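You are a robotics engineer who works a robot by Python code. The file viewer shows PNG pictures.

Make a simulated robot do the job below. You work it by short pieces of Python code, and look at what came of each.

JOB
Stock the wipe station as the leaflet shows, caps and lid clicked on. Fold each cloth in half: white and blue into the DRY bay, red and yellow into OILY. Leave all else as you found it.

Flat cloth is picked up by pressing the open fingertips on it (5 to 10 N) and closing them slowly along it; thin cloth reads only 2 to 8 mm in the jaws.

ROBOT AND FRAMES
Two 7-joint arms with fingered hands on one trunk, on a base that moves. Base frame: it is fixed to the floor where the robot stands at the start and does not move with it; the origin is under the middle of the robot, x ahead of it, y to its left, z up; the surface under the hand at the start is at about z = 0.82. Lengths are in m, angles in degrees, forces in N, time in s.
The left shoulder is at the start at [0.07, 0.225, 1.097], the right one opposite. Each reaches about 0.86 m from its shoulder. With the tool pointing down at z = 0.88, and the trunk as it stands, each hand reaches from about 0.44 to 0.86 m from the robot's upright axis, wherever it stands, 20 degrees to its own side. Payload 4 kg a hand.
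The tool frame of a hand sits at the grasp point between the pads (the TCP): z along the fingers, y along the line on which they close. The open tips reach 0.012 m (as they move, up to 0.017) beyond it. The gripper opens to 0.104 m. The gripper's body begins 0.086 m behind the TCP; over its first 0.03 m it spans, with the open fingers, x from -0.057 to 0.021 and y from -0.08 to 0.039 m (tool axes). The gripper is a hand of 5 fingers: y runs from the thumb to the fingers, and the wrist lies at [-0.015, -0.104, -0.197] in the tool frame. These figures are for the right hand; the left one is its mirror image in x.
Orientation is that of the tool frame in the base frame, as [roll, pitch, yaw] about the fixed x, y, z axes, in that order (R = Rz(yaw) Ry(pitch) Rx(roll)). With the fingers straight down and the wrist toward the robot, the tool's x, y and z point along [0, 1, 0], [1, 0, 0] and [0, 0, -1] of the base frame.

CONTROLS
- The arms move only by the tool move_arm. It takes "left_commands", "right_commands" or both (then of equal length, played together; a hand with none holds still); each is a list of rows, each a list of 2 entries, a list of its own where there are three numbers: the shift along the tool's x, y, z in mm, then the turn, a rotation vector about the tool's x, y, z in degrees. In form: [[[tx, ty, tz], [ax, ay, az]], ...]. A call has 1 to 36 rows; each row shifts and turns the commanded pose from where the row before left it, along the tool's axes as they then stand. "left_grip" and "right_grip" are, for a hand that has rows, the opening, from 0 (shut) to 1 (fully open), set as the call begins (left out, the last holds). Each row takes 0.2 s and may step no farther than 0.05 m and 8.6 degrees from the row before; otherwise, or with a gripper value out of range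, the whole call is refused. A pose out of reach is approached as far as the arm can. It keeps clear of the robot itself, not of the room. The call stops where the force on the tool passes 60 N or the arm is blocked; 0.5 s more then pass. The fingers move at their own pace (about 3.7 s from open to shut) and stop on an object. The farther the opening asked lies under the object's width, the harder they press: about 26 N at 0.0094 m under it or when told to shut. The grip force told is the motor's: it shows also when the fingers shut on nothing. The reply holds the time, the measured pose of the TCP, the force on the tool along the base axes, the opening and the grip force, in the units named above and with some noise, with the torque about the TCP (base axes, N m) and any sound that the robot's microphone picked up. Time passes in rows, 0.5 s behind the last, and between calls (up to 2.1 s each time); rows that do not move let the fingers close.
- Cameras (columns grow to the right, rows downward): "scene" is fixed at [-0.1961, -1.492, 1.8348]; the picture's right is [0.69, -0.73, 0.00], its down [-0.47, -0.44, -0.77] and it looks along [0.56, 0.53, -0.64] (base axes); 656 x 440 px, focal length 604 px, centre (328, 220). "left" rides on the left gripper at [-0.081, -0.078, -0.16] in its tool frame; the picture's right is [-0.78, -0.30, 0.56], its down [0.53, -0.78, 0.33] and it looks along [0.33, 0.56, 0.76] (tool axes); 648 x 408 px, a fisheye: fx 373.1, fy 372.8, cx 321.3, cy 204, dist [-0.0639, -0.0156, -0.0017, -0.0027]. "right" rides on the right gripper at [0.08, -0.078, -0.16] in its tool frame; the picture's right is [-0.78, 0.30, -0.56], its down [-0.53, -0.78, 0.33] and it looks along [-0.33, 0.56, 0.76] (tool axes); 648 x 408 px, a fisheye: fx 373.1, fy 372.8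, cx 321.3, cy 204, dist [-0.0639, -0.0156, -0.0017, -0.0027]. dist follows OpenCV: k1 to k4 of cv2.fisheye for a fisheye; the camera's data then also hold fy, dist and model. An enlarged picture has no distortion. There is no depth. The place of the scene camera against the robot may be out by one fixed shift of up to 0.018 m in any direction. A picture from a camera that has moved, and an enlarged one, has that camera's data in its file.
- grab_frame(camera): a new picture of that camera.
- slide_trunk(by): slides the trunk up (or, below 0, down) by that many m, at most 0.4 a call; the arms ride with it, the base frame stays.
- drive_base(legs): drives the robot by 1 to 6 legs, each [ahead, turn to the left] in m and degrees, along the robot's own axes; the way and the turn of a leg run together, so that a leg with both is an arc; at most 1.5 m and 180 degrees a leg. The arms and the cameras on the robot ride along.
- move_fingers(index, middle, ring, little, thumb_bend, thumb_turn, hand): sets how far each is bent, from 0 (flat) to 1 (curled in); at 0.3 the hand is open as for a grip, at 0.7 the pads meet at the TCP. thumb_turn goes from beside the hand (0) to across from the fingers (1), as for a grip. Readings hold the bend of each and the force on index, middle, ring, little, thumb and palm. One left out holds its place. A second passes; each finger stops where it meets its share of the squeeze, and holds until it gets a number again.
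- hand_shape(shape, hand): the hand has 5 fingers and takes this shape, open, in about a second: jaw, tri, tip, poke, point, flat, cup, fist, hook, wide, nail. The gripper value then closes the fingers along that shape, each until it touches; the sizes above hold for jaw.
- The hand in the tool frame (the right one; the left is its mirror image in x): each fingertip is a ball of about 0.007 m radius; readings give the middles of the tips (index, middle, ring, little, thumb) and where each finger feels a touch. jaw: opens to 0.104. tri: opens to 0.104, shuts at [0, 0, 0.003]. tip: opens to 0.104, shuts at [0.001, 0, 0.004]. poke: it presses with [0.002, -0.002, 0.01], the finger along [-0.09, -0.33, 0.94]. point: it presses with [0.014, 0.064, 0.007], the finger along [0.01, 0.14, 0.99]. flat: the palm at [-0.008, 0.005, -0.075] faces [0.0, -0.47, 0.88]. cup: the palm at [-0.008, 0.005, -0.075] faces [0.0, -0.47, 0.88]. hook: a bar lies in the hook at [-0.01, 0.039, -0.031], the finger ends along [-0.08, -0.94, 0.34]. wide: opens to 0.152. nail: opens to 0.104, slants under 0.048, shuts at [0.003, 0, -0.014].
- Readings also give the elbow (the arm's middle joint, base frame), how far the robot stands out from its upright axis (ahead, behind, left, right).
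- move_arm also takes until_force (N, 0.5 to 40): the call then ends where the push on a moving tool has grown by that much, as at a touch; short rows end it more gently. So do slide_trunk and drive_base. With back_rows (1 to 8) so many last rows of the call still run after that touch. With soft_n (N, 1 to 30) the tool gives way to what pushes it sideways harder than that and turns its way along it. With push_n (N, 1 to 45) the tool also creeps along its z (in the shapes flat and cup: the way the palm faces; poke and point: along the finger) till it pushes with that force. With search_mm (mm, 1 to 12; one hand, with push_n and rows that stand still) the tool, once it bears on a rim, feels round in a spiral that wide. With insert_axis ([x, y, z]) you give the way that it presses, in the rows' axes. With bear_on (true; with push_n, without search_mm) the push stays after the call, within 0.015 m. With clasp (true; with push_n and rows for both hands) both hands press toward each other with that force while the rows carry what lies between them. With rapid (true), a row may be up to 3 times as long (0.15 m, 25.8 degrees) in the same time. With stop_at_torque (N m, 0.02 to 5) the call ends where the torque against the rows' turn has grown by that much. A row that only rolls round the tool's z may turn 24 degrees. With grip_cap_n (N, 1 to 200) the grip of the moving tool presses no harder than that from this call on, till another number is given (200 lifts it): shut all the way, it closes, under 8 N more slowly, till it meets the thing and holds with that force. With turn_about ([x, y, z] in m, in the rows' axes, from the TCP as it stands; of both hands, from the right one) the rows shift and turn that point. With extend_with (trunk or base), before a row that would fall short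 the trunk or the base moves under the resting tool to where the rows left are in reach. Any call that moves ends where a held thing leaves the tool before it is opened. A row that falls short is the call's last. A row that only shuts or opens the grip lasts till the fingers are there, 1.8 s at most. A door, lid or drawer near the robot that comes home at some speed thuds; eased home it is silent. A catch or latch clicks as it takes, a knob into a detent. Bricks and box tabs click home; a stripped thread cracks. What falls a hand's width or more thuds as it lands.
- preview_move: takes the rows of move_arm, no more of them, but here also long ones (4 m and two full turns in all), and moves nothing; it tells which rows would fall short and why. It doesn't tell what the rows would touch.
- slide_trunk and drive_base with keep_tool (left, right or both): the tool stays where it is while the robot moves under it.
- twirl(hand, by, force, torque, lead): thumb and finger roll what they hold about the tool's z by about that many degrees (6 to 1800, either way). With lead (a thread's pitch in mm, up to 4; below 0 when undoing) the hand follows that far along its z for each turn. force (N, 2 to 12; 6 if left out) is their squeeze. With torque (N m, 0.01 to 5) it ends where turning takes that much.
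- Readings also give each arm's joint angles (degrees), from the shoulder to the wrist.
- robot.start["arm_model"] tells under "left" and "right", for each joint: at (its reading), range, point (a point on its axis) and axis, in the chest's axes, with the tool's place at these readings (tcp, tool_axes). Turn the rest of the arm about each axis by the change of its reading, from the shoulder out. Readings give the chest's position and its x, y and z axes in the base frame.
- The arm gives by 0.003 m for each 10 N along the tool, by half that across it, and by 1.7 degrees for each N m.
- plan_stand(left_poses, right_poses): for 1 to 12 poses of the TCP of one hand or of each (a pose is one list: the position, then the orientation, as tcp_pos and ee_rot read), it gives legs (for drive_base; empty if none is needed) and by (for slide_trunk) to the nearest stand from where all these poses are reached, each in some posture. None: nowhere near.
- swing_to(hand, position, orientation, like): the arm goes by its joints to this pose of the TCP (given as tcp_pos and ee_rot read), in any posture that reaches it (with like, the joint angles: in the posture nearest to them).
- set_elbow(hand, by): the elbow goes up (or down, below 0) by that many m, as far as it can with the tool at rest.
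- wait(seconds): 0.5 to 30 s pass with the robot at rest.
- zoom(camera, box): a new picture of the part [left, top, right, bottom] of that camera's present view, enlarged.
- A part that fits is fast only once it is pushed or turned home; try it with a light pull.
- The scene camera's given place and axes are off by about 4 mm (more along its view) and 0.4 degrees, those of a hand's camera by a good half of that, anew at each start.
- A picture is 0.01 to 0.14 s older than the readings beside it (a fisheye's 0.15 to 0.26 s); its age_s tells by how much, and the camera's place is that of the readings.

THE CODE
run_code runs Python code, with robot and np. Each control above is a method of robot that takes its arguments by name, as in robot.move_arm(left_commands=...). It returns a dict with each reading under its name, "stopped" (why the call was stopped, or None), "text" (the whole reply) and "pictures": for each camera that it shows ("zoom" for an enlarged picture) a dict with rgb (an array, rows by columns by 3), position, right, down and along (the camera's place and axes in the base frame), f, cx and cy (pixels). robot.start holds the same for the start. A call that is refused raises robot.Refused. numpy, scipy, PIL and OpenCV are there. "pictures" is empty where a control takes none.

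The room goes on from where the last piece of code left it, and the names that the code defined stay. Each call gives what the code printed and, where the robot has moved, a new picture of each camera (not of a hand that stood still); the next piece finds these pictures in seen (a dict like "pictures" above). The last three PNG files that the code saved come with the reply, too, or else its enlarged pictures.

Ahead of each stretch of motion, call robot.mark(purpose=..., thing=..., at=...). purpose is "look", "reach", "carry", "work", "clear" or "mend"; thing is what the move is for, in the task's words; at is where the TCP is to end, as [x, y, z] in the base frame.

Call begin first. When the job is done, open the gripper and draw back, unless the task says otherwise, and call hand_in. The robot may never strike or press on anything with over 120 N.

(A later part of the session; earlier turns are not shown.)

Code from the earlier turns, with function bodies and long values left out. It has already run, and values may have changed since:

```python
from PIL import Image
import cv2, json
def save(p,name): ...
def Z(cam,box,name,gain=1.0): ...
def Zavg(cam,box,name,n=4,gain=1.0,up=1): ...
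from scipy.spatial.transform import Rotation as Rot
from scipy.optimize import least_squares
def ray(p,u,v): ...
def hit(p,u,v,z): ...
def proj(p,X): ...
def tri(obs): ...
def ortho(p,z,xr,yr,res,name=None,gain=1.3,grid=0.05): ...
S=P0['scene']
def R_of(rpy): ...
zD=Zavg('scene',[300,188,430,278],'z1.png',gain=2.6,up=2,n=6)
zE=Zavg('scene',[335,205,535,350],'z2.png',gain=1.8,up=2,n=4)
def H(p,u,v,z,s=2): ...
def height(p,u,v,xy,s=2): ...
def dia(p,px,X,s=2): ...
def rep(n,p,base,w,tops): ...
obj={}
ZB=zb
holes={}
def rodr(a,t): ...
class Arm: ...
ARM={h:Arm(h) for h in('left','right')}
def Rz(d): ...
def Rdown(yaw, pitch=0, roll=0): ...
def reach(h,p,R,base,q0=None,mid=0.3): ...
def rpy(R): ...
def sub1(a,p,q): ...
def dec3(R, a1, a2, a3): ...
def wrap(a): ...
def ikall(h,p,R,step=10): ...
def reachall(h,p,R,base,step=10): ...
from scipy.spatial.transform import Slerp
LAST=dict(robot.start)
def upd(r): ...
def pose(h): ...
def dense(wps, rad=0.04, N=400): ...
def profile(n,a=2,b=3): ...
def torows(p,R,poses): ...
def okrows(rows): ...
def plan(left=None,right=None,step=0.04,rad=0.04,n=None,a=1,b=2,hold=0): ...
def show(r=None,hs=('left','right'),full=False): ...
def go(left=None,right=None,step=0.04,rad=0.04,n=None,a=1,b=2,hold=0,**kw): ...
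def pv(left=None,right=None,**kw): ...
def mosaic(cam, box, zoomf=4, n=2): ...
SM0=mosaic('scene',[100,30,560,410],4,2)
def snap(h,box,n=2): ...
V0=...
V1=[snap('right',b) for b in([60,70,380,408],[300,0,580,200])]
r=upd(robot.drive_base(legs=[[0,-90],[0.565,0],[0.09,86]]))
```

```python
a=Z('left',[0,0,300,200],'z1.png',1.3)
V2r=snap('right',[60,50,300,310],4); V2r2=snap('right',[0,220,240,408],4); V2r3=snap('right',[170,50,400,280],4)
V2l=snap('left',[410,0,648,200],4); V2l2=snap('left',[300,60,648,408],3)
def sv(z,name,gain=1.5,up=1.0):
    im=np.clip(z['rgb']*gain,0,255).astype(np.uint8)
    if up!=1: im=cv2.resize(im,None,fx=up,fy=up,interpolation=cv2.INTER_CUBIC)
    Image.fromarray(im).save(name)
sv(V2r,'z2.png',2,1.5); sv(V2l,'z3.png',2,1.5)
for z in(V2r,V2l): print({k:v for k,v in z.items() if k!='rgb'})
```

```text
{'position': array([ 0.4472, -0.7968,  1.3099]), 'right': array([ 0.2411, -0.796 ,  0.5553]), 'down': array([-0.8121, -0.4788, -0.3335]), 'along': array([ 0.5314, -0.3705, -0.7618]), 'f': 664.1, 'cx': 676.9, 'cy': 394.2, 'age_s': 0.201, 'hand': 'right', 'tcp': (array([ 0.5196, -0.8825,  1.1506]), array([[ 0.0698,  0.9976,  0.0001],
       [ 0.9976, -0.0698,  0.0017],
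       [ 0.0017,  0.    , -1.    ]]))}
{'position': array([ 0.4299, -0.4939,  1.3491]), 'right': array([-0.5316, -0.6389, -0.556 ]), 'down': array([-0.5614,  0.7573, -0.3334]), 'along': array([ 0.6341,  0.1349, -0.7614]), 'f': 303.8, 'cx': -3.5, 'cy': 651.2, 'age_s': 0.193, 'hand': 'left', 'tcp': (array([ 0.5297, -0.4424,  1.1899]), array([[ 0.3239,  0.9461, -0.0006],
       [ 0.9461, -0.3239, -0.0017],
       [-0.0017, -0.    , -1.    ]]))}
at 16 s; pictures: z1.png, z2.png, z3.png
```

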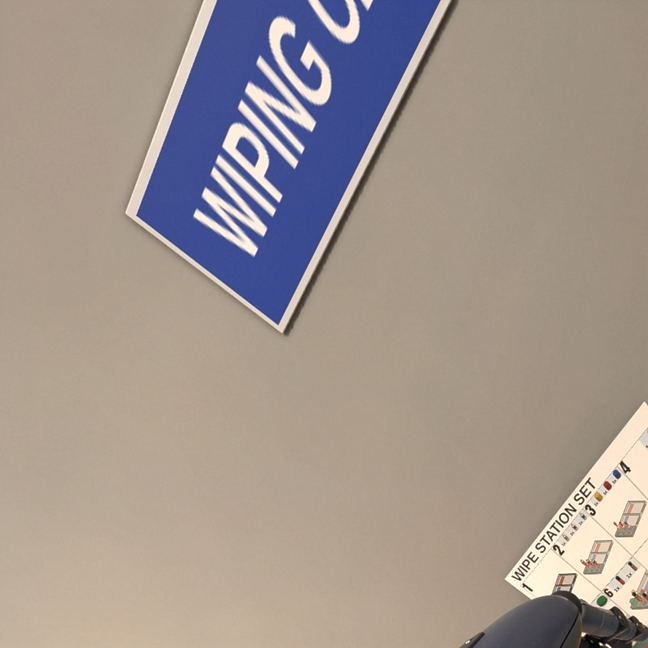

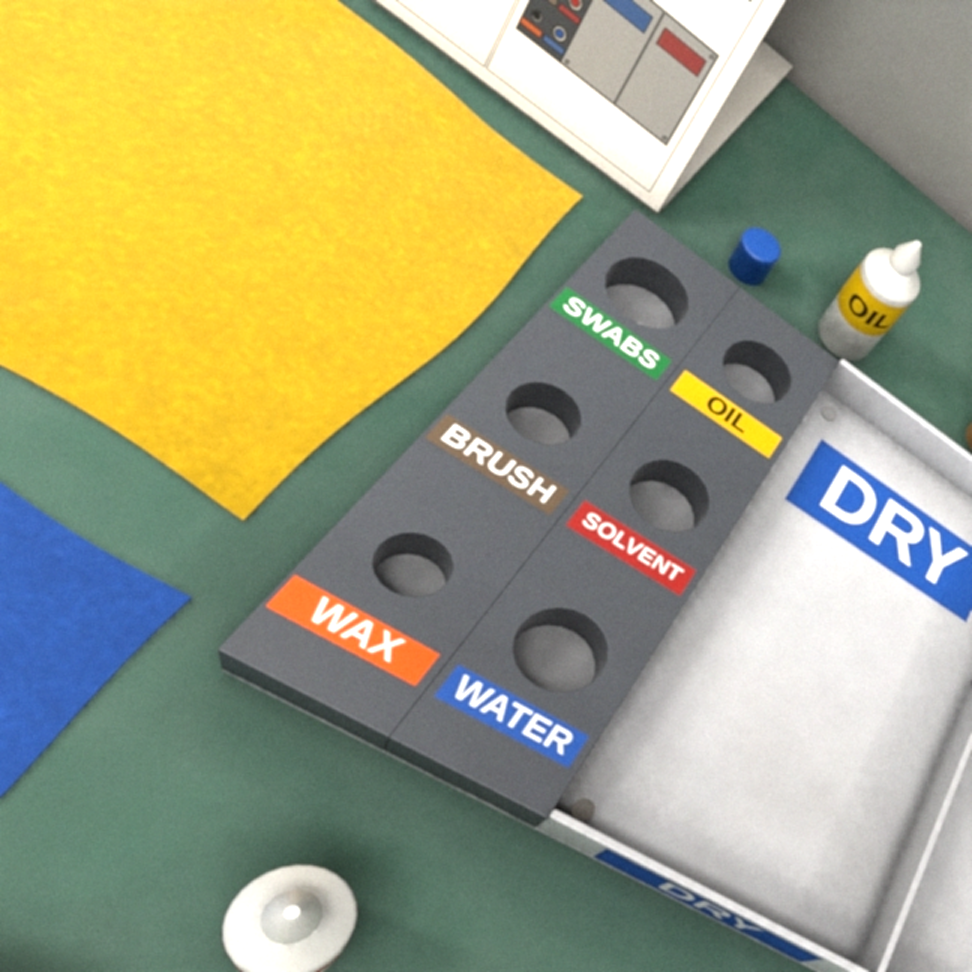

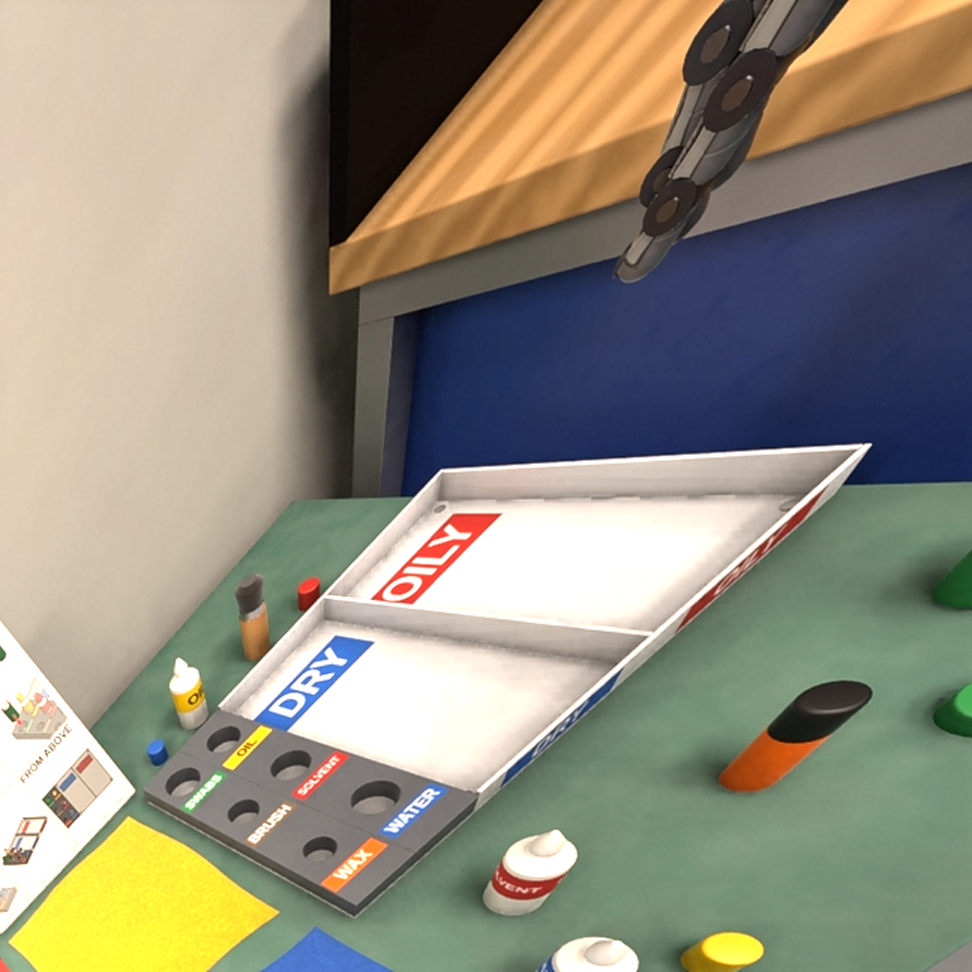

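```python
CAL={k:np.zeros(6) for k in('scene','right','left')}
def corr(p,c=None):
    c=CAL[p.get('hand','scene')] if c is None else c
    M=np.stack([p['right'],p['down'],p['along']],1).astype(float); U,_,Vt=np.linalg.svd(M); M=U@Vt
    M2=M@Rot.from_rotvec(c[3:]).as_matrix(); q=dict(p)
    q['position']=np.array(p['position'])+M@c[:3]; q['right'],q['down'],q['along']=M2.T
    q['cx']=p['cx']-0.5;q['cy']=p['cy']-0.5
    return q
def patch(p,X,half,res):
    n=int(half/res); g=np.arange(-n,n+1)*res; Y,Xx=np.meshgrid(X[1]-g,X[0]-g)
    uv=proj(p,np.stack([Xx.ravel(),Y.ravel(),np.full(Y.size,X[2])],1)).reshape(*Y.shape,2).astype(np.float32)
    h,w=p['rgb'].shape[:2]; ok=(uv[...,0]>1)&(uv[...,0]<w-2)&(uv[...,1]>1)&(uv[...,1]<h-2)
    return cv2.remap(p['rgb'].astype(np.float32),uv[...,0],uv[...,1],cv2.INTER_LINEAR),ok
def match(ref,p,X,half=0.016,srch=0.012,res=0.0004):
    a,oka=patch(corr(ref),X,half,res); b,okb=patch(corr(p),X,half+srch,res)
    if not oka.all(): return None
    a=cv2.GaussianBlur(a,(0,0),1.5);b=cv2.GaussianBlur(b,(0,0),1.5)
    m=cv2.matchTemplate(b,a,cv2.TM_CCOEFF_NORMED); i,j=np.unravel_index(m.argmax(),m.shape)
    if not(0<i<m.shape[0]-1 and 0<j<m.shape[1]-1): return None
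    if okb[i:i+a.shape[0],j:j+a.shape[1]].mean()<1: return None
    di=0.5*(m[i-1,j]-m[i+1,j])/(m[i-1,j]-2*m[i,j]+m[i+1,j]); dj=0.5*(m[i,j-1]-m[i,j+1])/(m[i,j-1]-2*m[i,j]+m[i,j+1])
    c=(m.shape[0]-1)/2
    Y=np.array([X[0]-(i+di-c)*res,X[1]-(j+dj-c)*res,X[2]]); return proj(corr(p),Y)[0],m.max(),Y
FE={}
for n,(u,v) in dict(lsw=(775,218),loil=(962,344),lbr=(513,380),lsol=(700,512),lwax=(233,549),lwat=(418,690)).items(): FE[n]=[H(zD,u,v,ZB),'b']
for n,(u,v) in dict(dD=(590,235),dY=(730,315),oO=(915,455)).items(): FE[n]=[H(zE,u,v,0.828),'f']
for n,(u,v) in dict(wNR=(157,230),bNL=(165,234),bFL=(248,196),wFR=(238,191),yNL=(255,191),rNR=(245,186),rNL=(201,149),bNR=(219,290),bFR=(303,245),yNR=(314,236),yFR=(382,195),yFL=(323,157),rFR=(313,154),rFL=(265,122),wNL=(110,188)).items(): FE[n]=[hit(S,u,v,0.826),'c']
tiles=[np.clip(patch(corr(SM0),FE[n][0],0.016,0.0004)[0]*1.6,0,255).astype(np.uint8) for n in FE]
Image.fromarray(np.vstack([np.hstack(tiles[i:i+8]) for i in(0,8,16)])).save('z1.png')
REFUV={n:proj(corr(SM0),FE[n][0])[0] for n in FE}
VIEWS=V0+V1+[V2r,V2r2,V2r3,V2l,V2l2]
def collect(views,srch=0.014,thr=0.9):
    obs=[]
    for p in views:
        for n in FE:
            X=hit(corr(SM0),*REFUV[n],FE[n][0][2]); m=match(SM0,p,X,srch=srch)
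            if m and m[1]>thr: obs.append((p,n,m[0]))
    return obs
OBS=collect(VIEWS)
for i,p in enumerate(VIEWS): print(i,p['hand'],[n for q,n,_ in OBS if q is p])
def BA(OBS,verbose=True):
    names=[n for n in FE if any(o[1]==n for o in OBS)]; idx={n:i for i,n in enumerate(names)}
    keys=sorted({tuple(np.round(o[0]['position'],3)) for o in OBS}); kid={k:i for i,k in enumerate(keys)}
    groups={}
    for p,n,uv in OBS: groups.setdefault(id(p),(p,[],[])); groups[id(p)][1].append(idx[n]); groups[id(p)][2].append(uv)
    groups[0]=(SM0,list(range(len(names))),[REFUV[n] for n in names])
    cls=np.array(['bfc'.index(FE[n][1]) for n in names])
    x0=np.r_[CAL['scene'],CAL['right'],CAL['left'],[np.mean([FE[n][0][2] for n in FE if FE[n][1]==c]) for c in 'bfc'],np.zeros(6*len(keys)),np.ravel([FE[n][0] for n in names])]
    def res(x,raw=False):
        C=dict(scene=x[:6],right=x[6:12],left=x[12:18]); zs=x[18:21]; D=x[21:21+6*len(keys)].reshape(-1,6); X=x[21+6*len(keys):].reshape(-1,3); out=[]
        for p,ii,uv in groups.values():
            c=C[p.get('hand','scene')]
            if 'hand' in p: c=c+D[kid[tuple(np.round(p['position'],3))]]
            q=corr(p,c); dep=(X[ii]-q['position'])@q['along']
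            out.append(((proj(q,X[ii])-np.array(uv))*dep[:,None]/q['f']).ravel()/0.0003)
        if raw: return out
        out+=[x[:3]/0.008,x[3:6]/0.007,x[6:9]/0.0025,x[9:12]/0.004,x[12:15]/0.0025,x[15:18]/0.004,(X[:,2]-zs[cls])/np.where(cls==2,0.0008,0.0001),(D[:,:3]/0.0006).ravel(),(D[:,3:]/0.0012).ravel()]
        return np.concatenate(out)
    s=least_squares(res,x0,loss='soft_l1',f_scale=2,x_scale=0.001); x=s.x
    CAL['scene'],CAL['right'],CAL['left']=x[:6],x[6:12],x[12:18]
    X=x[21+6*len(keys):].reshape(-1,3)
    for n in FE:
        if n in idx: FE[n][0]=X[idx[n]]
        else: FE[n][0]=hit(corr(SM0),*REFUV[n],x[18+'bfc'.index(FE[n][1])])
    sd=np.sqrt(np.diag(np.linalg.inv(s.jac.T@s.jac)))
    if verbose:
        print('rms mm',[round(float(np.sqrt(np.mean(o**2))*0.3),2) for o in res(x,True)]); print('z',x[18:21],sd[18:21])
        for k in CAL: print(k,CAL[k][:3]*1000,np.degrees(CAL[k][3:]))
        print('sd',sd[:18]*1000)
    return x[18:21]
zs_=BA(OBS); OBS=collect(VIEWS,0.005); zs_=BA(OBS)
```

```text
0 right ['wNR', 'bFL', 'wFR', 'yNL', 'rNR', 'rNL', 'yFR', 'yFL', 'rFR', 'rFL', 'wNL']
1 right ['bFL', 'wFR', 'yNL', 'rNR', 'yFR', 'yFL', 'rFR']
2 right ['wNR', 'bFL', 'yFR']
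3 left ['wFR', 'yNL', 'yFR', 'yFL', 'rFR', 'rFL']
4 right ['wNR', 'bFL', 'wFR', 'yNL', 'rFL', 'wNL']
5 right []
6 right ['lsw', 'loil', 'lbr', 'lsol', 'lwax', 'lwat', 'dD', 'yFR']
7 right ['lwat']
8 right ['lsw', 'loil', 'lsol', 'dD', 'dY', 'oO']
9 left ['lsw', 'loil', 'lbr', 'lsol', 'lwax', 'lwat', 'dD', 'dY', 'oO', 'yFR']
10 left ['lsol', 'lwax', 'lwat', 'dD', 'wNR', 'wFR', 'yNL', 'yFR', 'yFL']
rms mm [0.26, 0.15, 0.19, 0.15, 0.19, 0.06, 0.11, 0.04, 0.08, 0.12, 0.09]
z [0.8522 0.8264 0.8237] [0.002 0.002 0.002]
scene [ 6.201  -5.2963 -5.464 ] [-0.314  -0.0268  0.2773]
right [-0.5024 -0.3203  1.4773] [ 0.1483 -0.0263  0.0459]
left [-0.3978  0.5377 -0.655 ] [0.0155 0.2393 0.1192]
sd [2.6585 2.4163 2.7462 1.1461 1.51   1.1622 1.6966 1.6658 1.7886 1.479  1.3877 1.3764 1.7135 1.7456 1.7604 1.4497 1.6211 1.4873]
rms mm [0.24, 0.16, 0.2, 0.14, 0.2, 0.06, 0.11, 0.03, 0.08, 0.12, 0.1]
z [0.8521 0.8263 0.8237] [0.002 0.002 0.002]
scene [ 6.3269 -5.3495 -5.6436] [-0.3174 -0.0348  0.2846]
right [-0.5508 -0.3261  1.4163] [ 0.1425 -0.0293  0.0427]
left [-0.373   0.5923 -0.6587] [0.0109 0.2407 0.12  ]
sd [2.6585 2.4163 2.747  1.1463 1.5093 1.1616 1.6988 1.6647 1.7845 1.4769 1.3876 1.3765 1.7121 1.7473 1.7582 1.4454 1.6202 1.4872]
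at 16 s; pictures: z1.png
```

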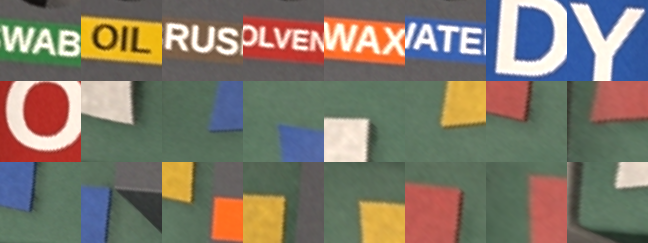

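```python
ZT=0.8231; ZB=0.8521; ZF=0.8263
from scipy.ndimage import map_coordinates
PROF=dict(bottle=[(0.018,0.0005),(0.018,0.064),(0.008,0.072),(0.008,0.082),(0.0018,0.096)],
 cap=[(0.012,0.0),(0.012,0.0225),(0.0105,0.024)], lid=[(0.0203,0.0),(0.0203,0.0138),(0.0193,0.015)],
 tube=[(0.020,0),(0.020,0.058),(0.0166,0.0581),(0.0166,0.068)], wax=[(0.0127,0),(0.0127,0.073),(0.010,0.076)],
 brush=[(0.015,0),(0.015,0.057),(0.0135,0.0571),(0.0135,0.066),(0.0125,0.0661),(0.016,0.088),(0.009,0.096)])
KIND=dict(water='bottle',solvent='bottle',oil='bottle',ycap='cap',rcap='cap',bcap='cap',lid='lid',tube='tube',wax='wax',brush='brush')
def frame(ax):
    ax=np.array(ax,float);ax/=np.linalg.norm(ax); u=np.cross([0,1,0],ax);u/=np.linalg.norm(u); return np.stack([u,np.cross(ax,u),ax],1)
def sil_pts(p,prof,B,ax,n=72,m=10):
    # points (object frame) on the outline of a body of revolution
    F=frame(ax); th=np.linspace(0,2*np.pi,n,endpoint=False); cam=F.T@(np.array(p['position'])-B); pts=[]
    if len(prof)==1:
        r,z=prof[0]; P=np.stack([r*np.cos(th),r*np.sin(th),np.full(n,z)],1); uv=proj(p,B+P@F.T); t=np.roll(uv,-1,0)-np.roll(uv,1,0); nr=np.stack([t[:,1],-t[:,0]],1); nr/=np.linalg.norm(nr,axis=1)[:,None]
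        nr*=np.sign(np.sum(nr*(uv-uv.mean(0)),1))[:,None]; return P,nr
    rings=[np.stack([r*np.cos(th),r*np.sin(th),np.full(n,z)],1) for r,z in prof]; uvs=[proj(p,B+P@F.T) for P in rings]
    hulls=[cv2.convexHull(np.vstack(uvs[i:i+2]).astype(np.float32)) for i in range(len(prof)-1)]
    out=[];nrm=[]
    for i in range(len(prof)-1):
        P=np.vstack(rings[i:i+2]);U=np.vstack(uvs[i:i+2]); hi=cv2.convexHull(U.astype(np.float32),returnPoints=False).ravel(); c=U.mean(0)
        for a,b in zip(hi,np.roll(hi,-1)):
            L3=np.linalg.norm(P[a]-P[b]); k=max(1,int(L3/0.0015)); t=U[b]-U[a]
            if np.linalg.norm(t)<1e-6: continue
            nr=np.array([t[1],-t[0]])/np.linalg.norm(t); nr*=np.sign(nr@(U[a]-c))
            for s in (np.arange(k)+0.5)/k:
                X=P[a]*(1-s)+P[b]*s; uv=proj(p,B+F@X)[0]+nr*0.7
                if any(cv2.pointPolygonTest(h,(float(uv[0]),float(uv[1])),False)>0 for j,h in enumerate(hulls) if j!=i): continue
                out.append(X);nrm.append(nr)
    return np.array(out),np.array(nrm)
def edges(p,uv,nr,rng):
    if '_g' not in p or p['_g'] is None: p['_g']=cv2.GaussianBlur(np.sqrt(p['rgb'].astype(np.float32)+8),(0,0),1.0)
    g=p['_g']; t=np.arange(-rng,rng+0.01,0.5); tg=np.stack([-nr[:,1],nr[:,0]],1); v=0
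    for o in(-1.5,0,1.5):
        q=uv[:,None]+nr[:,None]*t[None,:,None]+tg[:,None]*o
        v=v+np.stack([map_coordinates(g[...,c],[q[...,1],q[...,0]],order=1,mode='nearest') for c in range(3)],-1)/3
    d=np.linalg.norm(np.gradient(v,axis=1),axis=2); w=d*np.exp(-(t/(1.3*rng))**2); k=w[:,1:-1].argmax(1)+1; i=np.arange(len(k))
    den=d[i,k-1]-2*d[i,k]+d[i,k+1]; off=np.clip(0.5*(d[i,k-1]-d[i,k+1])/np.where(np.abs(den)>1e-9,den,-1e9),-1,1)
    h,w_=g.shape[:2]; ok=(uv[:,0]>rng)&(uv[:,0]<w_-rng)&(uv[:,1]>rng)&(uv[:,1]<h-rng)&(d[i,k]>0.05)
    return uv+nr*(t[k]+off*0.5)[:,None],ok
def fit(views,prof,B,ax=(0,0,1),free='xy',rngs=(0.005,0.003,0.0015,0.001),name=None,prior=None,gain=1.8,zmin=-1):
    B=np.array(B,float);ax=np.array(ax,float); ax/=np.linalg.norm(ax); vs=[corr(v) for v in views]; zc=0.5*(prof[0][1]+prof[-1][1]); B0=B.copy();ax0=ax.copy()
    def app(x):
        d=np.zeros(3); a=ax.copy(); k=0
        for i,c in enumerate('xyz'):
            if c in free: d[i]=x[k];k+=1
        if 't' in free: a=a+frame(ax)[:,:2]@x[k:k+2]*20; a/=np.linalg.norm(a)
        return B+d+(ax-a)*zc,a
    nx=sum(c in free for c in'xyz')+2*('t' in free)
    for rg in rngs:
        D=[]
        for q in vs:
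            P,nr=sil_pts(q,prof,B,ax); k=P[:,2]>=zmin; P=P[k];nr=nr[k]; uv=proj(q,B+P@frame(ax).T); sc=q['f']/((B+ax*zc-q['position'])@q['along'])
            e,ok=edges(q,uv,nr,max(2.5,rg*sc)); D.append((q,P[ok],nr[ok],e[ok],sc))
        def res(x,sep=False):
            b,a=app(x); o=[np.sum((proj(q,b+P@frame(a).T)-e)*nr,1)/sc*1000 if len(P) else np.zeros(0) for q,P,nr,e,sc in D]
            return o if sep else np.concatenate(o+[x*1000*0.02])
        s=least_squares(res,np.zeros(nx),loss='cauchy',f_scale=max(0.2,rg*120),x_scale=0.001); q_=[(int(np.sum(np.abs(o)<0.4)),len(o)) for o in res(s.x,True)]; B,ax=app(s.x)
    if name is not None:
        ims=[overlay(q,[(prof,B,ax)],B+ax*zc,max(0.035,zc*1.5),gain=gain) for q in vs]
        if name: Image.fromarray(np.hstack(ims)).save(name)
        fit.ims=ims
    return B,ax,q_
def overlay(q,items,C,half,size=300,gain=1.8):
    c=proj(q,C)[0]; sc=q['f']/((C-q['position'])@q['along']); k=size/(2*half*sc)
    M=np.array([[k,0,size/2-k*c[0]],[0,k,size/2-k*c[1]]]); im=cv2.warpAffine(np.clip(q['rgb']*gain,0,255).astype(np.uint8),M,(size,size),flags=cv2.INTER_CUBIC)
    for prof,B,ax in items:
        P,_=sil_pts(q,prof,np.array(B),ax)
        for u in proj(q,B+P@frame(ax).T)*k+M[:,2]: cv2.circle(im,(int(round(u[0])),int(round(u[1]))),0,(255,0,255),-1)
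    return im
def inview(p,X,m=15):
    u=proj(corr(p),X)[0]; h,w=p['rgb'].shape[:2]; return m<u[0]<w-m and m<u[1]<h-m
POS={}; rowsI=[]
for n in obj:
    B=hit(corr(SM0),*proj(SM0,obj[n])[0],ZT); pr=PROF[KIND[n]]
    vs=[SM0]+[v for v in(V2r,V2r2,V2r3) if inview(v,B+[0,0,pr[-1][1]/2],25)][:1]+[v for v in(V2l,) if inview(v,B+[0,0,pr[-1][1]/2])]
    B1,_,q=fit(vs,pr,B,name=''); ims=fit.ims; B2,_,q2=fit(vs,pr,B1,free='xyz',rngs=(0.0015,0.001)); POS[n]=B1; print(n,B1,q,'free z',B2)
    rowsI+=[cv2.resize(i,(200,200),interpolation=cv2.INTER_AREA) for i in ims]
while len(rowsI)%7: rowsI.append(rowsI[0]*0)
Image.fromarray(np.vstack([np.hstack(rowsI[i:i+7]) for i in range(0,len(rowsI),7)])).save('z1.png')
HR=dict(swabs=.0215,oil=.0195,solvent=.0195,water=.0195,brush=.0165,wax=.0142); HOLE={}
for n in holes:
    B=hit(corr(SM0),*proj(SM0,holes[n])[0],ZB); B1,_,q=fit([SM0,V2r,V2l],[(HR[n],0)],B,rngs=(0.003,0.0015,0.001)); HOLE[n]=B1; print(n,B1,q,fit([SM0,V2r,V2l],[(HR[n],0)],B1,free='xyz',rngs=(0.001,))[0])
```

```text
water [ 0.4125 -0.7215  0.8231] [(166, 259), (147, 203)] free z [ 0.4125 -0.7217  0.8236]
solvent [ 0.4777 -0.7799  0.8231] [(112, 259), (186, 190), (106, 245)] free z [ 0.4775 -0.7799  0.8241]
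ycap [ 0.3681 -0.7849  0.8231] [(95, 144), (72, 149)] free z [ 0.3682 -0.7847  0.8225]
wax [ 0.4262 -0.9245  0.8231] [(114, 213), (74, 213), (124, 215)] free z [ 0.4262 -0.9243  0.8246]
lid [ 0.3635 -0.9996  0.8231] [(63, 131), (37, 133)] free z [ 0.3645 -0.9995  0.8216]
tube [ 0.4128 -1.0918  0.8231] [(94, 145)] free z [ 0.4197 -1.0869  0.8121]
oil [ 0.8888 -0.8652  0.8231] [(120, 266), (79, 262), (106, 273)] free z [ 0.8883 -0.8654  0.8254]
bcap [ 0.8912 -0.796   0.8231] [(99, 147), (65, 146), (75, 150)] free z [ 0.8914 -0.7959  0.8229]
brush [ 0.8795 -0.9775  0.8231] [(168, 274), (140, 279), (112, 295)] free z [ 0.8794 -0.9775  0.8238]
rcap [ 0.8653 -1.0543  0.8231] [(84, 146), (15, 137), (65, 149)] free z [ 0.8655 -1.0545  0.8228]
swabs [ 0.8101 -0.7605  0.8521] [(61, 71), (37, 66), (28, 72)] [ 0.8107 -0.7603  0.8516]
oil [ 0.8044 -0.8281  0.8521] [(66, 71), (34, 68), (25, 72)] [ 0.8045 -0.8281  0.852 ]
brush [ 0.7151 -0.7524  0.8521] [(45, 72), (55, 72), (21, 71)] [ 0.7151 -0.7524  0.8521]
solvent [ 0.7092 -0.8199  0.8521] [(62, 72), (50, 68), (20, 72)] [ 0.7096 -0.8198  0.8515]
wax [ 0.6196 -0.744   0.8521] [(72, 72), (50, 72), (26, 67)] [ 0.62   -0.7438  0.8514]
water [ 0.6139 -0.8118  0.8521] [(53, 71), (55, 71), (26, 70)] [ 0.6141 -0.8118  0.8517]
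at 16 s; pictures: z1.png
```

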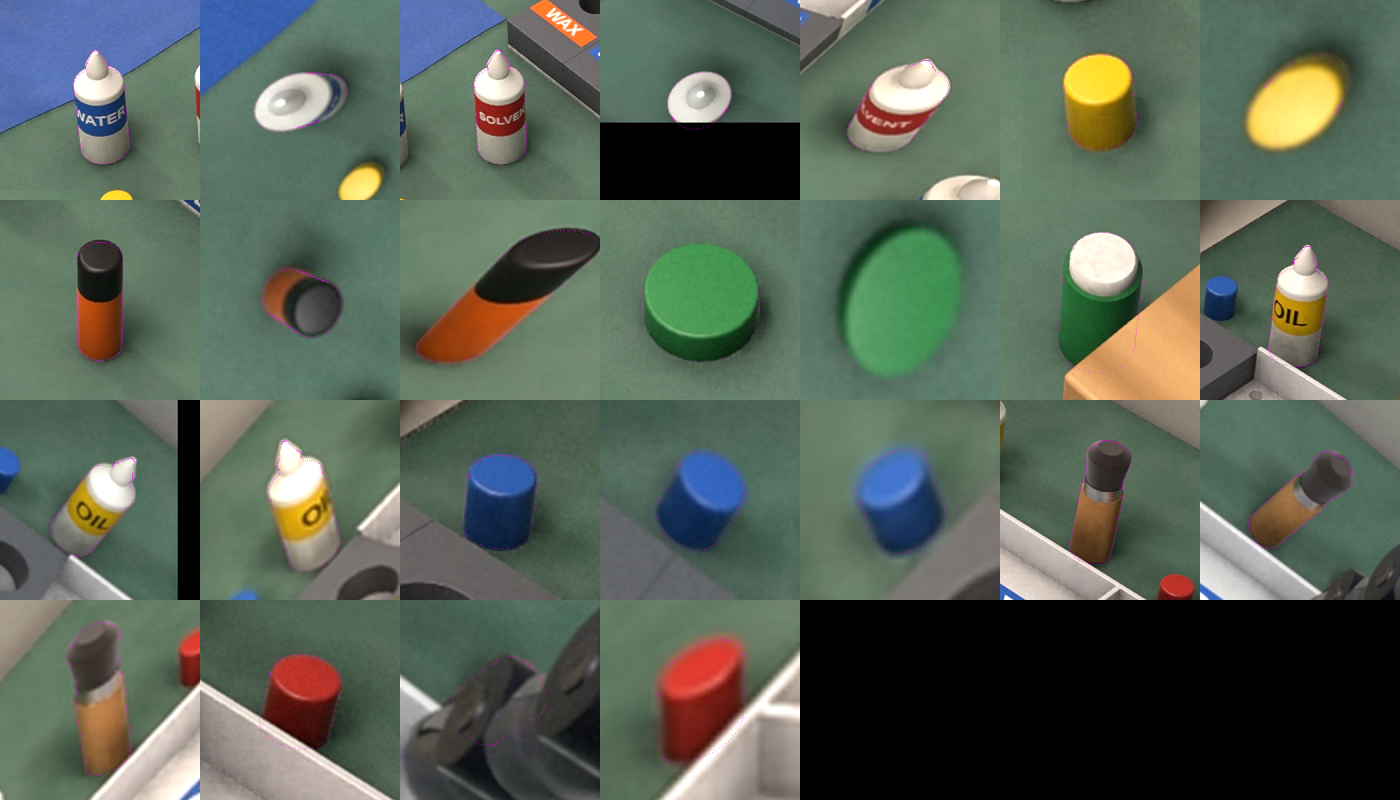

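```python
robot.mark(purpose='reach',thing='solvent bottle',at=list(POS['solvent']+[0,0,0.052]))
r=upd(robot.hand_shape(shape='tri',hand='right')); show(hs=['right'],full=True)
for n,yaw,dz in(('solvent',-4,.052),('water',-15,.052),('ycap',-25,.014),('wax',0,.05),('lid',10,.012),('tube',0,.048)):
    p=POS[n]; print(n); pv(right=[(p+[0.02,0,0.13],Rdown(yaw)),(p+[0,0,dz],Rdown(yaw))])
a=Zavg('scene',[300,90,430,190],'z1.png',n=2,gain=2.2,up=1.3)
```

```text
t 16.6 stopped None base [0.0668, -0.6279, -4.1] chest [0.0655, -0.6308, 1.2276]
  right [0.5193, -0.883, 1.1505] [180.0, -0.1, 86.0] F [-1.4, -1.5, 1.1] w 0.1022 g 0.0 ff [0.0, 0.0, 0.1, 0.1, 0.0, 0.1] q [-18.3, 136.4, 29.1, 127.5, 90.4, -47.9, 70.4] el [0.198, -1.087, 1.455]
   tips [[0.0082, 0.0583, 0.003], [-0.0086, 0.0589, 0.0044], [-0.0261, -0.0068, -0.0491], [-0.037, -0.0086, -0.0559], [0.0, -0.0583, 0.0022]] bend [0.31, 0.3, 0.91, 0.92, 0.3, 0.97] T [0.26, -0.14, 0.07]
solvent
10 rows: right hand would fall short: row 7, 8, 9, 10 (row 7: joint 1, 2 at its end (1 is at the shoulder); short by 0.009 m and 0.0 degrees; another posture of the arm reaches the last pose; with extend_with the robot looks for a place from which the rows are in reach)
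right fingertips at the last pose, as now bent (base frame): [[0.536, -0.775, 0.872], [0.536, -0.792, 0.871], [0.469, -0.804, 0.924], [0.466, -0.816, 0.931], [0.419, -0.775, 0.873]]
water
11 rows: right hand would fall short: row 6, 7, 8, 9, 10, 11 (row 6: joint 1, 2 at its end (1 is at the shoulder); short by 0.01 m and 0.0 degrees; another posture of the arm reaches the last pose; with extend_with the robot looks for a place from which the rows are in reach)
right fingertips at the last pose, as now bent (base frame): [[0.471, -0.728, 0.872], [0.467, -0.745, 0.871], [0.399, -0.743, 0.924], [0.394, -0.754, 0.931], [0.356, -0.706, 0.873]]
ycap
11 rows: right hand would fall short: row 4, 5, 6, 7, 8, 9, 10 (row 4: joint 4 at its end (1 is at the shoulder); short by 0.015 m and 1.0 degrees; another posture of the arm reaches the last pose; with extend_with the robot looks for a place from which the rows are in reach)
right fingertips at the last pose, as now bent (base frame): [[0.424, -0.802, 0.834], [0.418, -0.818, 0.833], [0.351, -0.804, 0.886], [0.344, -0.814, 0.893], [0.315, -0.76, 0.835]]
wax
9 rows: every row is in reach
right fingertips at the last pose, as now bent (base frame): [[0.484, -0.916, 0.87], [0.485, -0.933, 0.869], [0.419, -0.949, 0.922], [0.417, -0.961, 0.929], [0.367, -0.924, 0.871]]
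lid
12 rows: every row is in reach
right fingertips at the last pose, as now bent (base frame): [[0.419, -0.981, 0.832], [0.423, -0.998, 0.831], [0.361, -1.025, 0.884], [0.361, -1.037, 0.891], [0.305, -1.009, 0.833]]
tube
12 rows: every row is in reach
right fingertips at the last pose, as now bent (base frame): [[0.471, -1.083, 0.868], [0.472, -1.1, 0.867], [0.406, -1.116, 0.92], [0.404, -1.128, 0.927], [0.354, -1.091, 0.869]]
at 17 s; pictures: scene, z1.png
```

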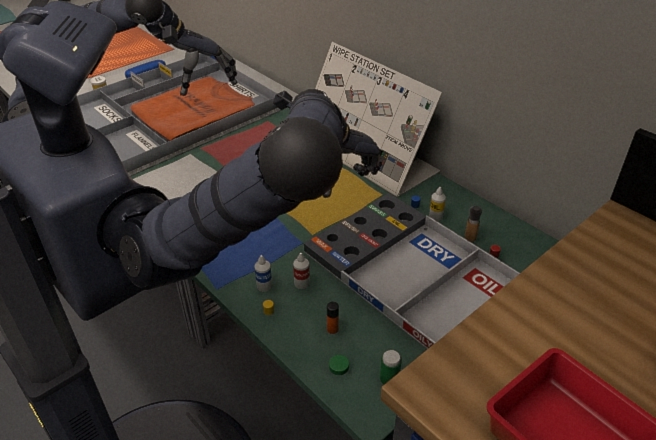

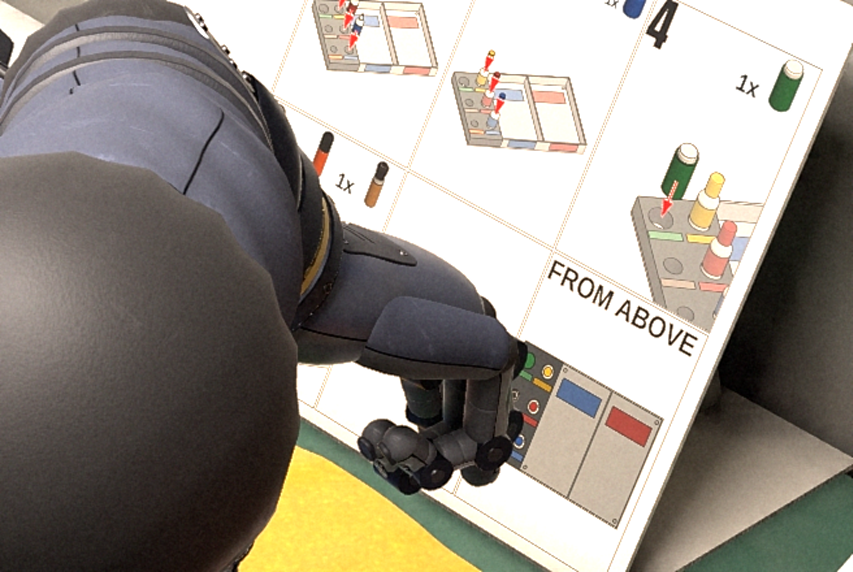

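```python
def base_now():
    c=LAST['chest position']; a=np.array(LAST['chest axes']); return (c[0],c[1],float(np.degrees(np.arctan2(a[0][1],a[0][0]))),c[2])
print(base_now(),LAST['chest axes'])
def lst(h,p,R,base=None,step=20):
    sols,D=reachall(h,p,R,base or base_now(),step); print('  D=%.3f'%D)
    for q,m,E in sols:
        if q[5]<0 or h=='left': print('     ',q.round(),'m%3d'%m,E.round(2))
for n,p,yaw in(('above solvent',POS['solvent']+[0.02,0,0.17],-4),('solvent',POS['solvent']+[0,0,0.055],-4),('water',POS['water']+[0,0,0.055],-15),('ycap',POS['ycap']+[0,0,0.014],-25),('lid',POS['lid']+[0,0,0.012],10),('tube',POS['tube']+[0,0,0.05],0),('h solvent',HOLE['solvent']+[0,0,0.06],-4),('h swabs',HOLE['swabs']+[0,0,0.06],-4)):
    print(n); lst('right',p,Rdown(yaw))
```

```text
(0.0655, -0.6308, -3.979481856177731, 1.2276) [[0.9976, -0.0694, -0.0001], [0.0694, 0.9976, 0.0001], [0.0001, -0.0001, 1.0]]
above solvent
  D=0.285
      [-65. 143.  55. 135.  51. -69. 108.] m  0 [ 0.36 -1.06  1.33]
      [ 115.   37. -125.  135.   51.  -69.  108.] m  9 [ 0.36 -1.06  1.33]
      [  93.   44. -102.  135.   48.  -84.   96.] m  9 [ 0.35 -1.09  1.24]
      [ 68.  44. -76. 135.  41. -97.  82.] m  9 [ 0.34 -1.09  1.14]
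      [  47.   36.  -53.  135.   31. -108.   67.] m  7 [ 0.32 -1.05  1.05]
      [ 130.   24. -142.  135.   51.  -54.  122.] m  5 [ 0.35 -1.    1.41]
solvent
  D=0.304
      [  82.   41. -116.  131.   26.  -79.  106.] m 13 [ 0.36 -1.08  1.18]
      [ 59.  45. -90. 131.  21. -86.  89.] m 13 [ 0.32 -1.09  1.1 ]
      [ 35.  41. -65. 131.  14. -92.  71.] m 13 [ 0.26 -1.07  1.02]
      [ 17.  31. -45. 131.   6. -95.  53.] m 13 [ 0.21 -1.02  0.95]
      [  6.  17. -31. 131.  -3. -96.  34.] m 13 [ 0.16 -0.95  0.91]
      [ -2.   1. -20. 131. -12. -93.  15.] m 13 [ 0.13 -0.86  0.9 ]
      [ -7. -16. -11. 131. -19. -88.  -3.] m  6 [ 0.11 -0.76  0.91]
      [ 100.   30. -136.  131.   29.  -70.  123.] m 11 [ 0.4  -1.03  1.26]
water
  D=0.285
      [  77.   23. -116.  134.   31. -101.  129.] m  9 [ 0.41 -0.99  1.15]
      [  59.   28.  -98.  134.   20. -110.  111.] m  5 [ 0.36 -1.01  1.07]
      [  38.   28.  -80.  134.    6. -114.   92.] m  1 [ 0.3  -1.01  0.99]
      [  20.   22.  -63.  134.   -9. -113.   71.] m  1 [ 0.23 -0.97  0.94]
      [   4.   12.  -50.  134.  -23. -108.   52.] m  6 [ 0.15 -0.92  0.9 ]
      [ -8.  -1. -39. 134. -33. -99.  34.] m  9 [ 0.09 -0.84  0.9 ]
      [-19. -15. -32. 134. -41. -88.  19.] m  7 [ 0.04 -0.76  0.92]
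      [ 106.    0. -140.  134.   45.  -78.  159.] m  7 [ 0.44 -0.87  1.3 ]
      [  93.   13. -129.  134.   39.  -90.  145.] m  9 [ 0.44 -0.94  1.23]
ycap
  D=0.265
      [  57.   36. -111.  138.   13. -109.  126.] m  5 [ 0.34 -1.05  1.07]
      [  35.   39.  -89.  138.    0. -112.  106.] m  3 [ 0.26 -1.06  1.01]
      [  12.   35.  -67.  138.  -13. -109.   86.] m  5 [ 0.17 -1.04  0.96]
      [  -6.   26.  -49.  138.  -24. -103.   67.] m  5 [ 0.09 -0.99  0.92]
      [-18.  12. -36. 138. -32. -94.  50.] m  5 [ 0.03 -0.91  0.91]
      [-28.  -3. -27. 138. -38. -83.  34.] m  5 [-0.02 -0.82  0.93]
      [-35. -20. -20. 138. -40. -71.  19.] m  3 [-0.03 -0.73  0.97]
      [  89.   14. -143.  138.   33.  -94.  162.] m  4 [ 0.44 -0.95  1.21]
      [  76.   27. -129.  138.   24. -103.  145.] m  5 [ 0.4  -1.02  1.14]
lid
  D=0.298
      [-52.  59.  19. 132.  39. -42.  19.] m 12 [-0.02 -1.14  1.11]
      [-43.  42.  21. 132.  44. -55.   1.] m 12 [-0.04 -1.08  1.04]
      [-34.  26.  25. 132.  45. -68. -15.] m 12 [-0.04 -1.    0.97]
      [-25.  10.  32. 132.  41. -81. -29.] m 12 [-0.01 -0.92  0.93]
      [-15.  -4.  41. 132.  35. -92. -43.] m 12 [ 0.05 -0.84  0.9 ]
      [  -2.  -16.   52.  132.   26. -102.  -60.] m  6 [ 0.13 -0.78  0.91]
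      [  72.  -21.  122.  132.  -25. -103. -136.] m  2 [ 0.42 -0.78  1.12]
      [  87.  -10.  135.  132.  -35.  -93. -152.] m 12 [ 0.45 -0.84  1.19]
      [  98.    4.  145.  132.  -41.  -82. -167.] m  2 [ 0.44 -0.92  1.26]
      [-64. 145. -23. 132. -44. -56. 164.] m  1 [ 0.35 -1.07  1.33]
      [-55. 128. -19. 132. -39. -43. 146.] m 10 [ 0.28 -1.13  1.33]
      [-43. 112. -21. 132. -26. -33. 120.] m 12 [ 0.19 -1.17  1.3 ]
      [  4.  97. -57. 132.  -1. -28.  83.] m 12 [ 0.11 -1.19  1.25]
tube
  D=0.348
      [  93.  102. -125.  121.   48.  -30.   36.] m 22 [ 0.04 -1.18  1.21]
      [-51.  65.  31. 121.  54. -44.  18.] m 15 [ 0.01 -1.16  1.13]
      [-35.  50.  29. 121.  53. -59.   4.] m 22 [-0.   -1.11  1.05]
      [-24.  35.  32. 121.  49. -73.  -8.] m 22 [ 0.02 -1.05  0.98]
      [-13.  21.  37. 121.  43. -86. -20.] m 22 [ 0.06 -0.99  0.93]
      [ -1.   8.  45. 121.  33. -97. -34.] m 17 [ 0.12 -0.92  0.9 ]
      [  12.   -3.   55.  121.   21. -105.  -51.] m  9 [ 0.2  -0.87  0.91]
      [  27.  -11.   67.  121.    7. -110.  -69.] m  5 [ 0.28 -0.83  0.94]
      [  43.  -15.   82.  121.   -9. -109.  -88.] m  5 [ 0.35 -0.81  0.99]
      [  61.  -15.   97.  121.  -23. -105. -106.] m  7 [ 0.4  -0.81  1.07]
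      [  78.  -11.  112.  121.  -35.  -96. -122.] m 11 [ 0.44 -0.84  1.15]
      [  93.   -3.  124.  121.  -44.  -84. -136.] m 19 [ 0.45 -0.88  1.23]
      [ 106.    8.  135.  121.  -50.  -71. -148.] m 12 [ 0.43 -0.94  1.3 ]
      [ 117.   21.  142.  121.  -54.  -57. -160.] m  4 [ 0.39 -1.01  1.35]
      [-41. 131. -29. 121. -46. -29. 166.] m  5 [ 0.25 -1.13  1.37]
      [-25. 116. -31. 121. -21. -18. 128.] m 22 [ 0.17 -1.17  1.34]
      [  9. 103. -53. 121.  25. -19.  71.] m 22 [ 0.1  -1.18  1.29]
h solvent
  D=0.500
      [  93.   30. -116.   85.   55.  -49.   75.] m 31 [ 0.4  -1.03  1.23]
      [ 78.  33. -93.  85.  47. -60.  65.] m 54 [ 0.39 -1.04  1.17]
      [ 63.  31. -69.  85.  38. -69.  53.] m 45 [ 0.37 -1.03  1.1 ]
      [ 50.  24. -48.  85.  27. -77.  41.] m 38 [ 0.35 -1.    1.04]
      [ 41.  14. -30.  85.  15. -82.  28.] m 33 [ 0.34 -0.95  1.  ]
      [ 36.   2. -14.  85.   2. -84.  14.] m 25 [ 0.33 -0.88  0.97]
      [ 35. -11.   1.  85. -11. -83.   0.] m 12 [ 0.33 -0.81  0.97]
      [ 105.   22. -136.   85.   62.  -37.   86.] m 10 [ 0.42 -0.99  1.29]
h swabs
  D=0.604
      [  88.    8. -115.   46.   76.  -44.   54.] m 30 [ 0.45 -0.91  1.21]
      [ 81.  10. -96.  46.  60. -51.  50.] m 32 [ 0.44 -0.92  1.17]
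      [ 73.   9. -76.  46.  45. -57.  44.] m 32 [ 0.43 -0.91  1.14]
      [ 66.   6. -56.  46.  31. -62.  36.] m 29 [ 0.42 -0.9   1.1 ]
      [ 60.   1. -38.  46.  16. -66.  28.] m 23 [ 0.41 -0.87  1.08]
      [ 57.  -6. -19.  46.   1. -67.  20.] m 17 [ 0.41 -0.84  1.06]
      [ 55. -13.  -1.  46. -13. -66.  11.] m  9 [ 0.4  -0.8   1.06]
      [ 57. -21.  18.  46. -28. -63.   2.] m  2 [ 0.4  -0.77  1.07]
      [  94.    3. -134.   46.   93.  -35.   55.] m 12 [ 0.45 -0.89  1.24]
at 17 s; pictures: none, as the robot has not moved
```

```python
bF=(0.16,-0.637,-4,1.2276)
tgt=np.array([0.78,-0.87,1.06])
lst('right',tgt,Rdown(-4),bF,10)
lst('right',POS['oil']+[0,0,0.055],Rdown(-4),bF,10)
sols,_=reachall('right',tgt,Rdown(-4),bF,5)
qt=min([s[0] for s in sols],key=lambda q:np.abs(q-[85,35,-95,85,50,-60,65]).sum()); print(qt)
q0=np.array(LAST['right_joint angles'])
for u in np.linspace(0,1,11):
    x,R,P,A=ARM['right'].fk(q0*(1-u)+qt*u); o=np.array([bF[0],bF[1],bF[3]]); Rb=Rz(bF[2])
    print(round(u,1),Rb@x+o,'elbow',Rb@P[3]+o,'z',(Rb@R)[:,2])
```

```text
D=0.462
      [-59. 145.  50.  95.  79. -48.  66.] m  2 [ 0.45 -1.06  1.36]
      [ 121.   35. -130.   95.   79.  -48.   66.] m 17 [ 0.45 -1.06  1.36]
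      [ 114.   39. -118.   95.   74.  -55.   64.] m 28 [ 0.45 -1.08  1.33]
      [ 105.   42. -106.   95.   69.  -62.   61.] m 41 [ 0.45 -1.09  1.29]
      [ 95.  43. -92.  95.  64. -69.  57.] m 45 [ 0.45 -1.09  1.25]
      [ 86.  43. -79.  95.  58. -76.  54.] m 39 [ 0.45 -1.09  1.21]
      [ 76.  40. -66.  95.  52. -82.  49.] m 33 [ 0.46 -1.08  1.17]
      [ 69.  37. -54.  95.  46. -88.  44.] m 27 [ 0.46 -1.07  1.14]
      [ 62.  32. -43.  95.  40. -93.  39.] m 22 [ 0.46 -1.05  1.11]
      [ 57.  26. -34.  95.  33. -97.  33.] m 17 [ 0.47 -1.02  1.08]
      [  53.   20.  -25.   95.   25. -101.   26.] m 13 [ 0.47 -0.99  1.06]
      [  51.   13.  -17.   95.   17. -104.   19.] m 11 [ 0.47 -0.96  1.04]
      [  49.    6.  -10.   95.    9. -105.   11.] m  9 [ 0.47 -0.92  1.03]
      [  48.   -1.   -3.   95.   -0. -106.    3.] m  8 [ 0.47 -0.88  1.02]
      [  48.   -8.    4.   95.   -9. -105.   -5.] m  9 [ 0.47 -0.84  1.02]
      [  49.  -15.   11.   95.  -17. -104.  -12.] m  8 [ 0.47 -0.8   1.03]
      [  51.  -22.   19.   95.  -25. -101.  -20.] m  1 [ 0.47 -0.77  1.05]
      [ 127.   30. -140.   95.   84.  -40.   68.] m  6 [ 0.44 -1.04  1.39]
  D=0.590
      [  83.   21. -109.   53.   68.  -40.   49.] m 38 [ 0.52 -0.99  1.18]
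      [ 78.  22. -98.  53.  62. -44.  47.] m 45 [ 0.51 -0.99  1.16]
      [ 74.  23. -87.  53.  55. -48.  43.] m 45 [ 0.51 -1.    1.14]
      [ 69.  22. -76.  53.  49. -52.  39.] m 44 [ 0.5  -0.99  1.12]
      [ 65.  21. -66.  53.  42. -55.  35.] m 43 [ 0.49 -0.98  1.1 ]
      [ 61.  18. -56.  53.  36. -58.  31.] m 41 [ 0.49 -0.97  1.08]
      [ 57.  16. -45.  53.  29. -61.  27.] m 38 [ 0.49 -0.96  1.07]
      [ 54.  12. -36.  53.  22. -63.  22.] m 35 [ 0.48 -0.94  1.05]
      [ 52.   9. -26.  53.  16. -64.  17.] m 31 [ 0.48 -0.93  1.04]
      [ 50.   5. -17.  53.   9. -65.  12.] m 27 [ 0.48 -0.91  1.03]
      [ 49.   0.  -8.  53.   2. -66.   7.] m 23 [ 0.48 -0.88  1.03]
      [ 49.  -4.   1.  53.  -5. -66.   2.] m 18 [ 0.48 -0.86  1.03]
      [ 50.  -8.  10.  53. -11. -65.  -3.] m 14 [ 0.48 -0.84  1.03]
      [ 51. -13.  19.  53. -18. -64.  -8.] m 10 [ 0.48 -0.82  1.04]
      [ 52. -17.  29.  53. -25. -62. -13.] m  6 [ 0.48 -0.8   1.05]
      [ 55. -20.  38.  53. -31. -60. -18.] m  2 [ 0.49 -0.78  1.06]
      [ 93. -22. 137.  53. -95. -25. -43.] m  1 [ 0.53 -0.78  1.23]
      [  96.  -18.  147.   53. -105.  -21.  -41.] m  0 [ 0.54 -0.79  1.25]
      [  94.   14. -139.   53.   91.  -27.   54.] m  7 [ 0.53 -0.96  1.24]
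      [  91.   17. -129.   53.   83.  -31.   53.] m 17 [ 0.53 -0.97  1.22]
      [  87.   20. -119.   53.   75.  -36.   52.] m 27 [ 0.52 -0.98  1.2 ]
[ 95.2785  43.1061 -92.2631  95.0407  63.5016 -69.0668  57.3883]
0.0 [ 0.6138 -0.8892  1.1509] elbow [ 0.2922 -1.0925  1.4555] z [ 0.0014  0.0016 -1.    ]
0.1 [ 0.6245 -0.9768  1.1775] elbow [ 0.2394 -1.1282  1.4276] z [ 0.0992  0.0534 -0.9936]
0.2 [ 0.6211 -1.0475  1.1797] elbow [ 0.2016 -1.1572  1.384 ] z [ 0.1682  0.1227 -0.9781]
0.3 [ 0.6178 -1.0928  1.159 ] elbow [ 0.1835 -1.1786  1.3312] z [ 0.208   0.2075 -0.9559]
0.4 [ 0.6244 -1.1084  1.1242] elbow [ 0.1872 -1.1919  1.2769] z [ 0.2162  0.2983 -0.9297]
0.5 [ 0.6435 -1.095   1.0868] elbow [ 0.2117 -1.1967  1.2291] z [ 0.1911  0.3787 -0.9056]
0.6 [ 0.6718 -1.058   1.0566] elbow [ 0.253  -1.1927  1.1947] z [ 0.1366  0.4278 -0.8935]
0.7 [ 0.703  -1.0063  1.0387] elbow [ 0.3051 -1.1801  1.1786] z [ 0.066   0.4251 -0.9027]
0.8 [ 0.7319 -0.951   1.0338] elbow [ 0.3606 -1.159   1.1833] z [ 0.0027  0.3546 -0.935 ]
0.9 [ 0.757  -0.9028  1.0408] elbow [ 0.4119 -1.1301  1.2082] z [-0.026   0.2104 -0.9773]
1.0 [ 0.78 -0.87  1.06] elbow [ 0.4521 -1.0942  1.2504] z [-0.  0. -1.]
at 17 s; pictures: none, as the robot has not moved
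```

```python
robot.mark(purpose='reach',thing='oil bottle',at=list(POS['oil']+[0,0,0.055]))
r=upd(robot.drive_base(legs=[[0.095,0]])); show(hs=[])
r=upd(robot.swing_to(hand='right',position=[0.78,-0.87,1.06],orientation=list(rpy(Rdown(-4))),like=list(qt))); show(hs=['right'],full=True)
V3=[snap('right',[60,120,330,408],3),snap('right',[180,60,400,300],3),snap('left',[430,0,648,260],3)]
sv(V3[0],'z1.png',1.8); sv(V3[1],'z2.png',1.8)
OBS+=collect(V3,0.006); BA(OBS)
pv(right=[(POS['oil']+[0,0,0.135],Rdown(-4)),(POS['oil']+[0,0,0.055],Rdown(-4))])
```

```text
t 18.3 stopped None base [0.158, -0.6385, -3.9] chest [0.1579, -0.637, 1.2276]
t 22.6 stopped None base [0.158, -0.6385, -3.9] chest [0.1601, -0.6371, 1.2269]
  right [0.7807, -0.87, 1.0595] [180.0, 0.0, 86.1] F [-0.6, -0.9, 0.5] w 0.1022 g 0.1 ff [0.1, 0.0, 0.1, 0.0, 0.0, 0.0] q [92.8, 43.1, -88.7, 95.0, 62.2, -70.8, 56.3] el [0.453, -1.094, 1.24]
   tips [[0.0082, 0.0583, 0.003], [-0.0086, 0.0589, 0.0044], [-0.0255, -0.0071, -0.0559], [-0.0362, -0.0083, -0.0622], [0.0, -0.0595, 0.0019]] bend [0.31, 0.3, 0.95, 0.96, 0.3, 0.97] T [0.21, -0.01, -0.12]
rms mm [0.24, 0.16, 0.2, 0.15, 0.19, 0.05, 0.12, 0.05, 0.09, 0.12, 0.07, 0.06, 0.11]
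z [0.8524 0.8266 0.8236] [0.0019 0.002  0.0019]
scene [ 7.9873 -6.0424 -7.0146] [-0.3208 -0.0567  0.2016]
right [-0.4256 -0.1175  1.6771] [ 0.2003 -0.0002 -0.0034]
left [-0.6826  0.6556 -0.5298] [-0.0107  0.2157  0.0408]
sd [2.4512 2.3575 2.3242 1.1109 1.3517 1.0345 1.6737 1.6324 1.784  1.3749 1.2645 1.2446 1.6942 1.7021 1.7381 1.2792 1.4378 1.2978]
8 rows: every row is in reach
right fingertips at the last pose, as now bent (base frame): [[0.947, -0.862, 0.876], [0.946, -0.879, 0.875], [0.879, -0.89, 0.935], [0.878, -0.901, 0.941], [0.828, -0.861, 0.877]]
at 23 s; pictures: scene, right, left, z1.png, z2.png
```

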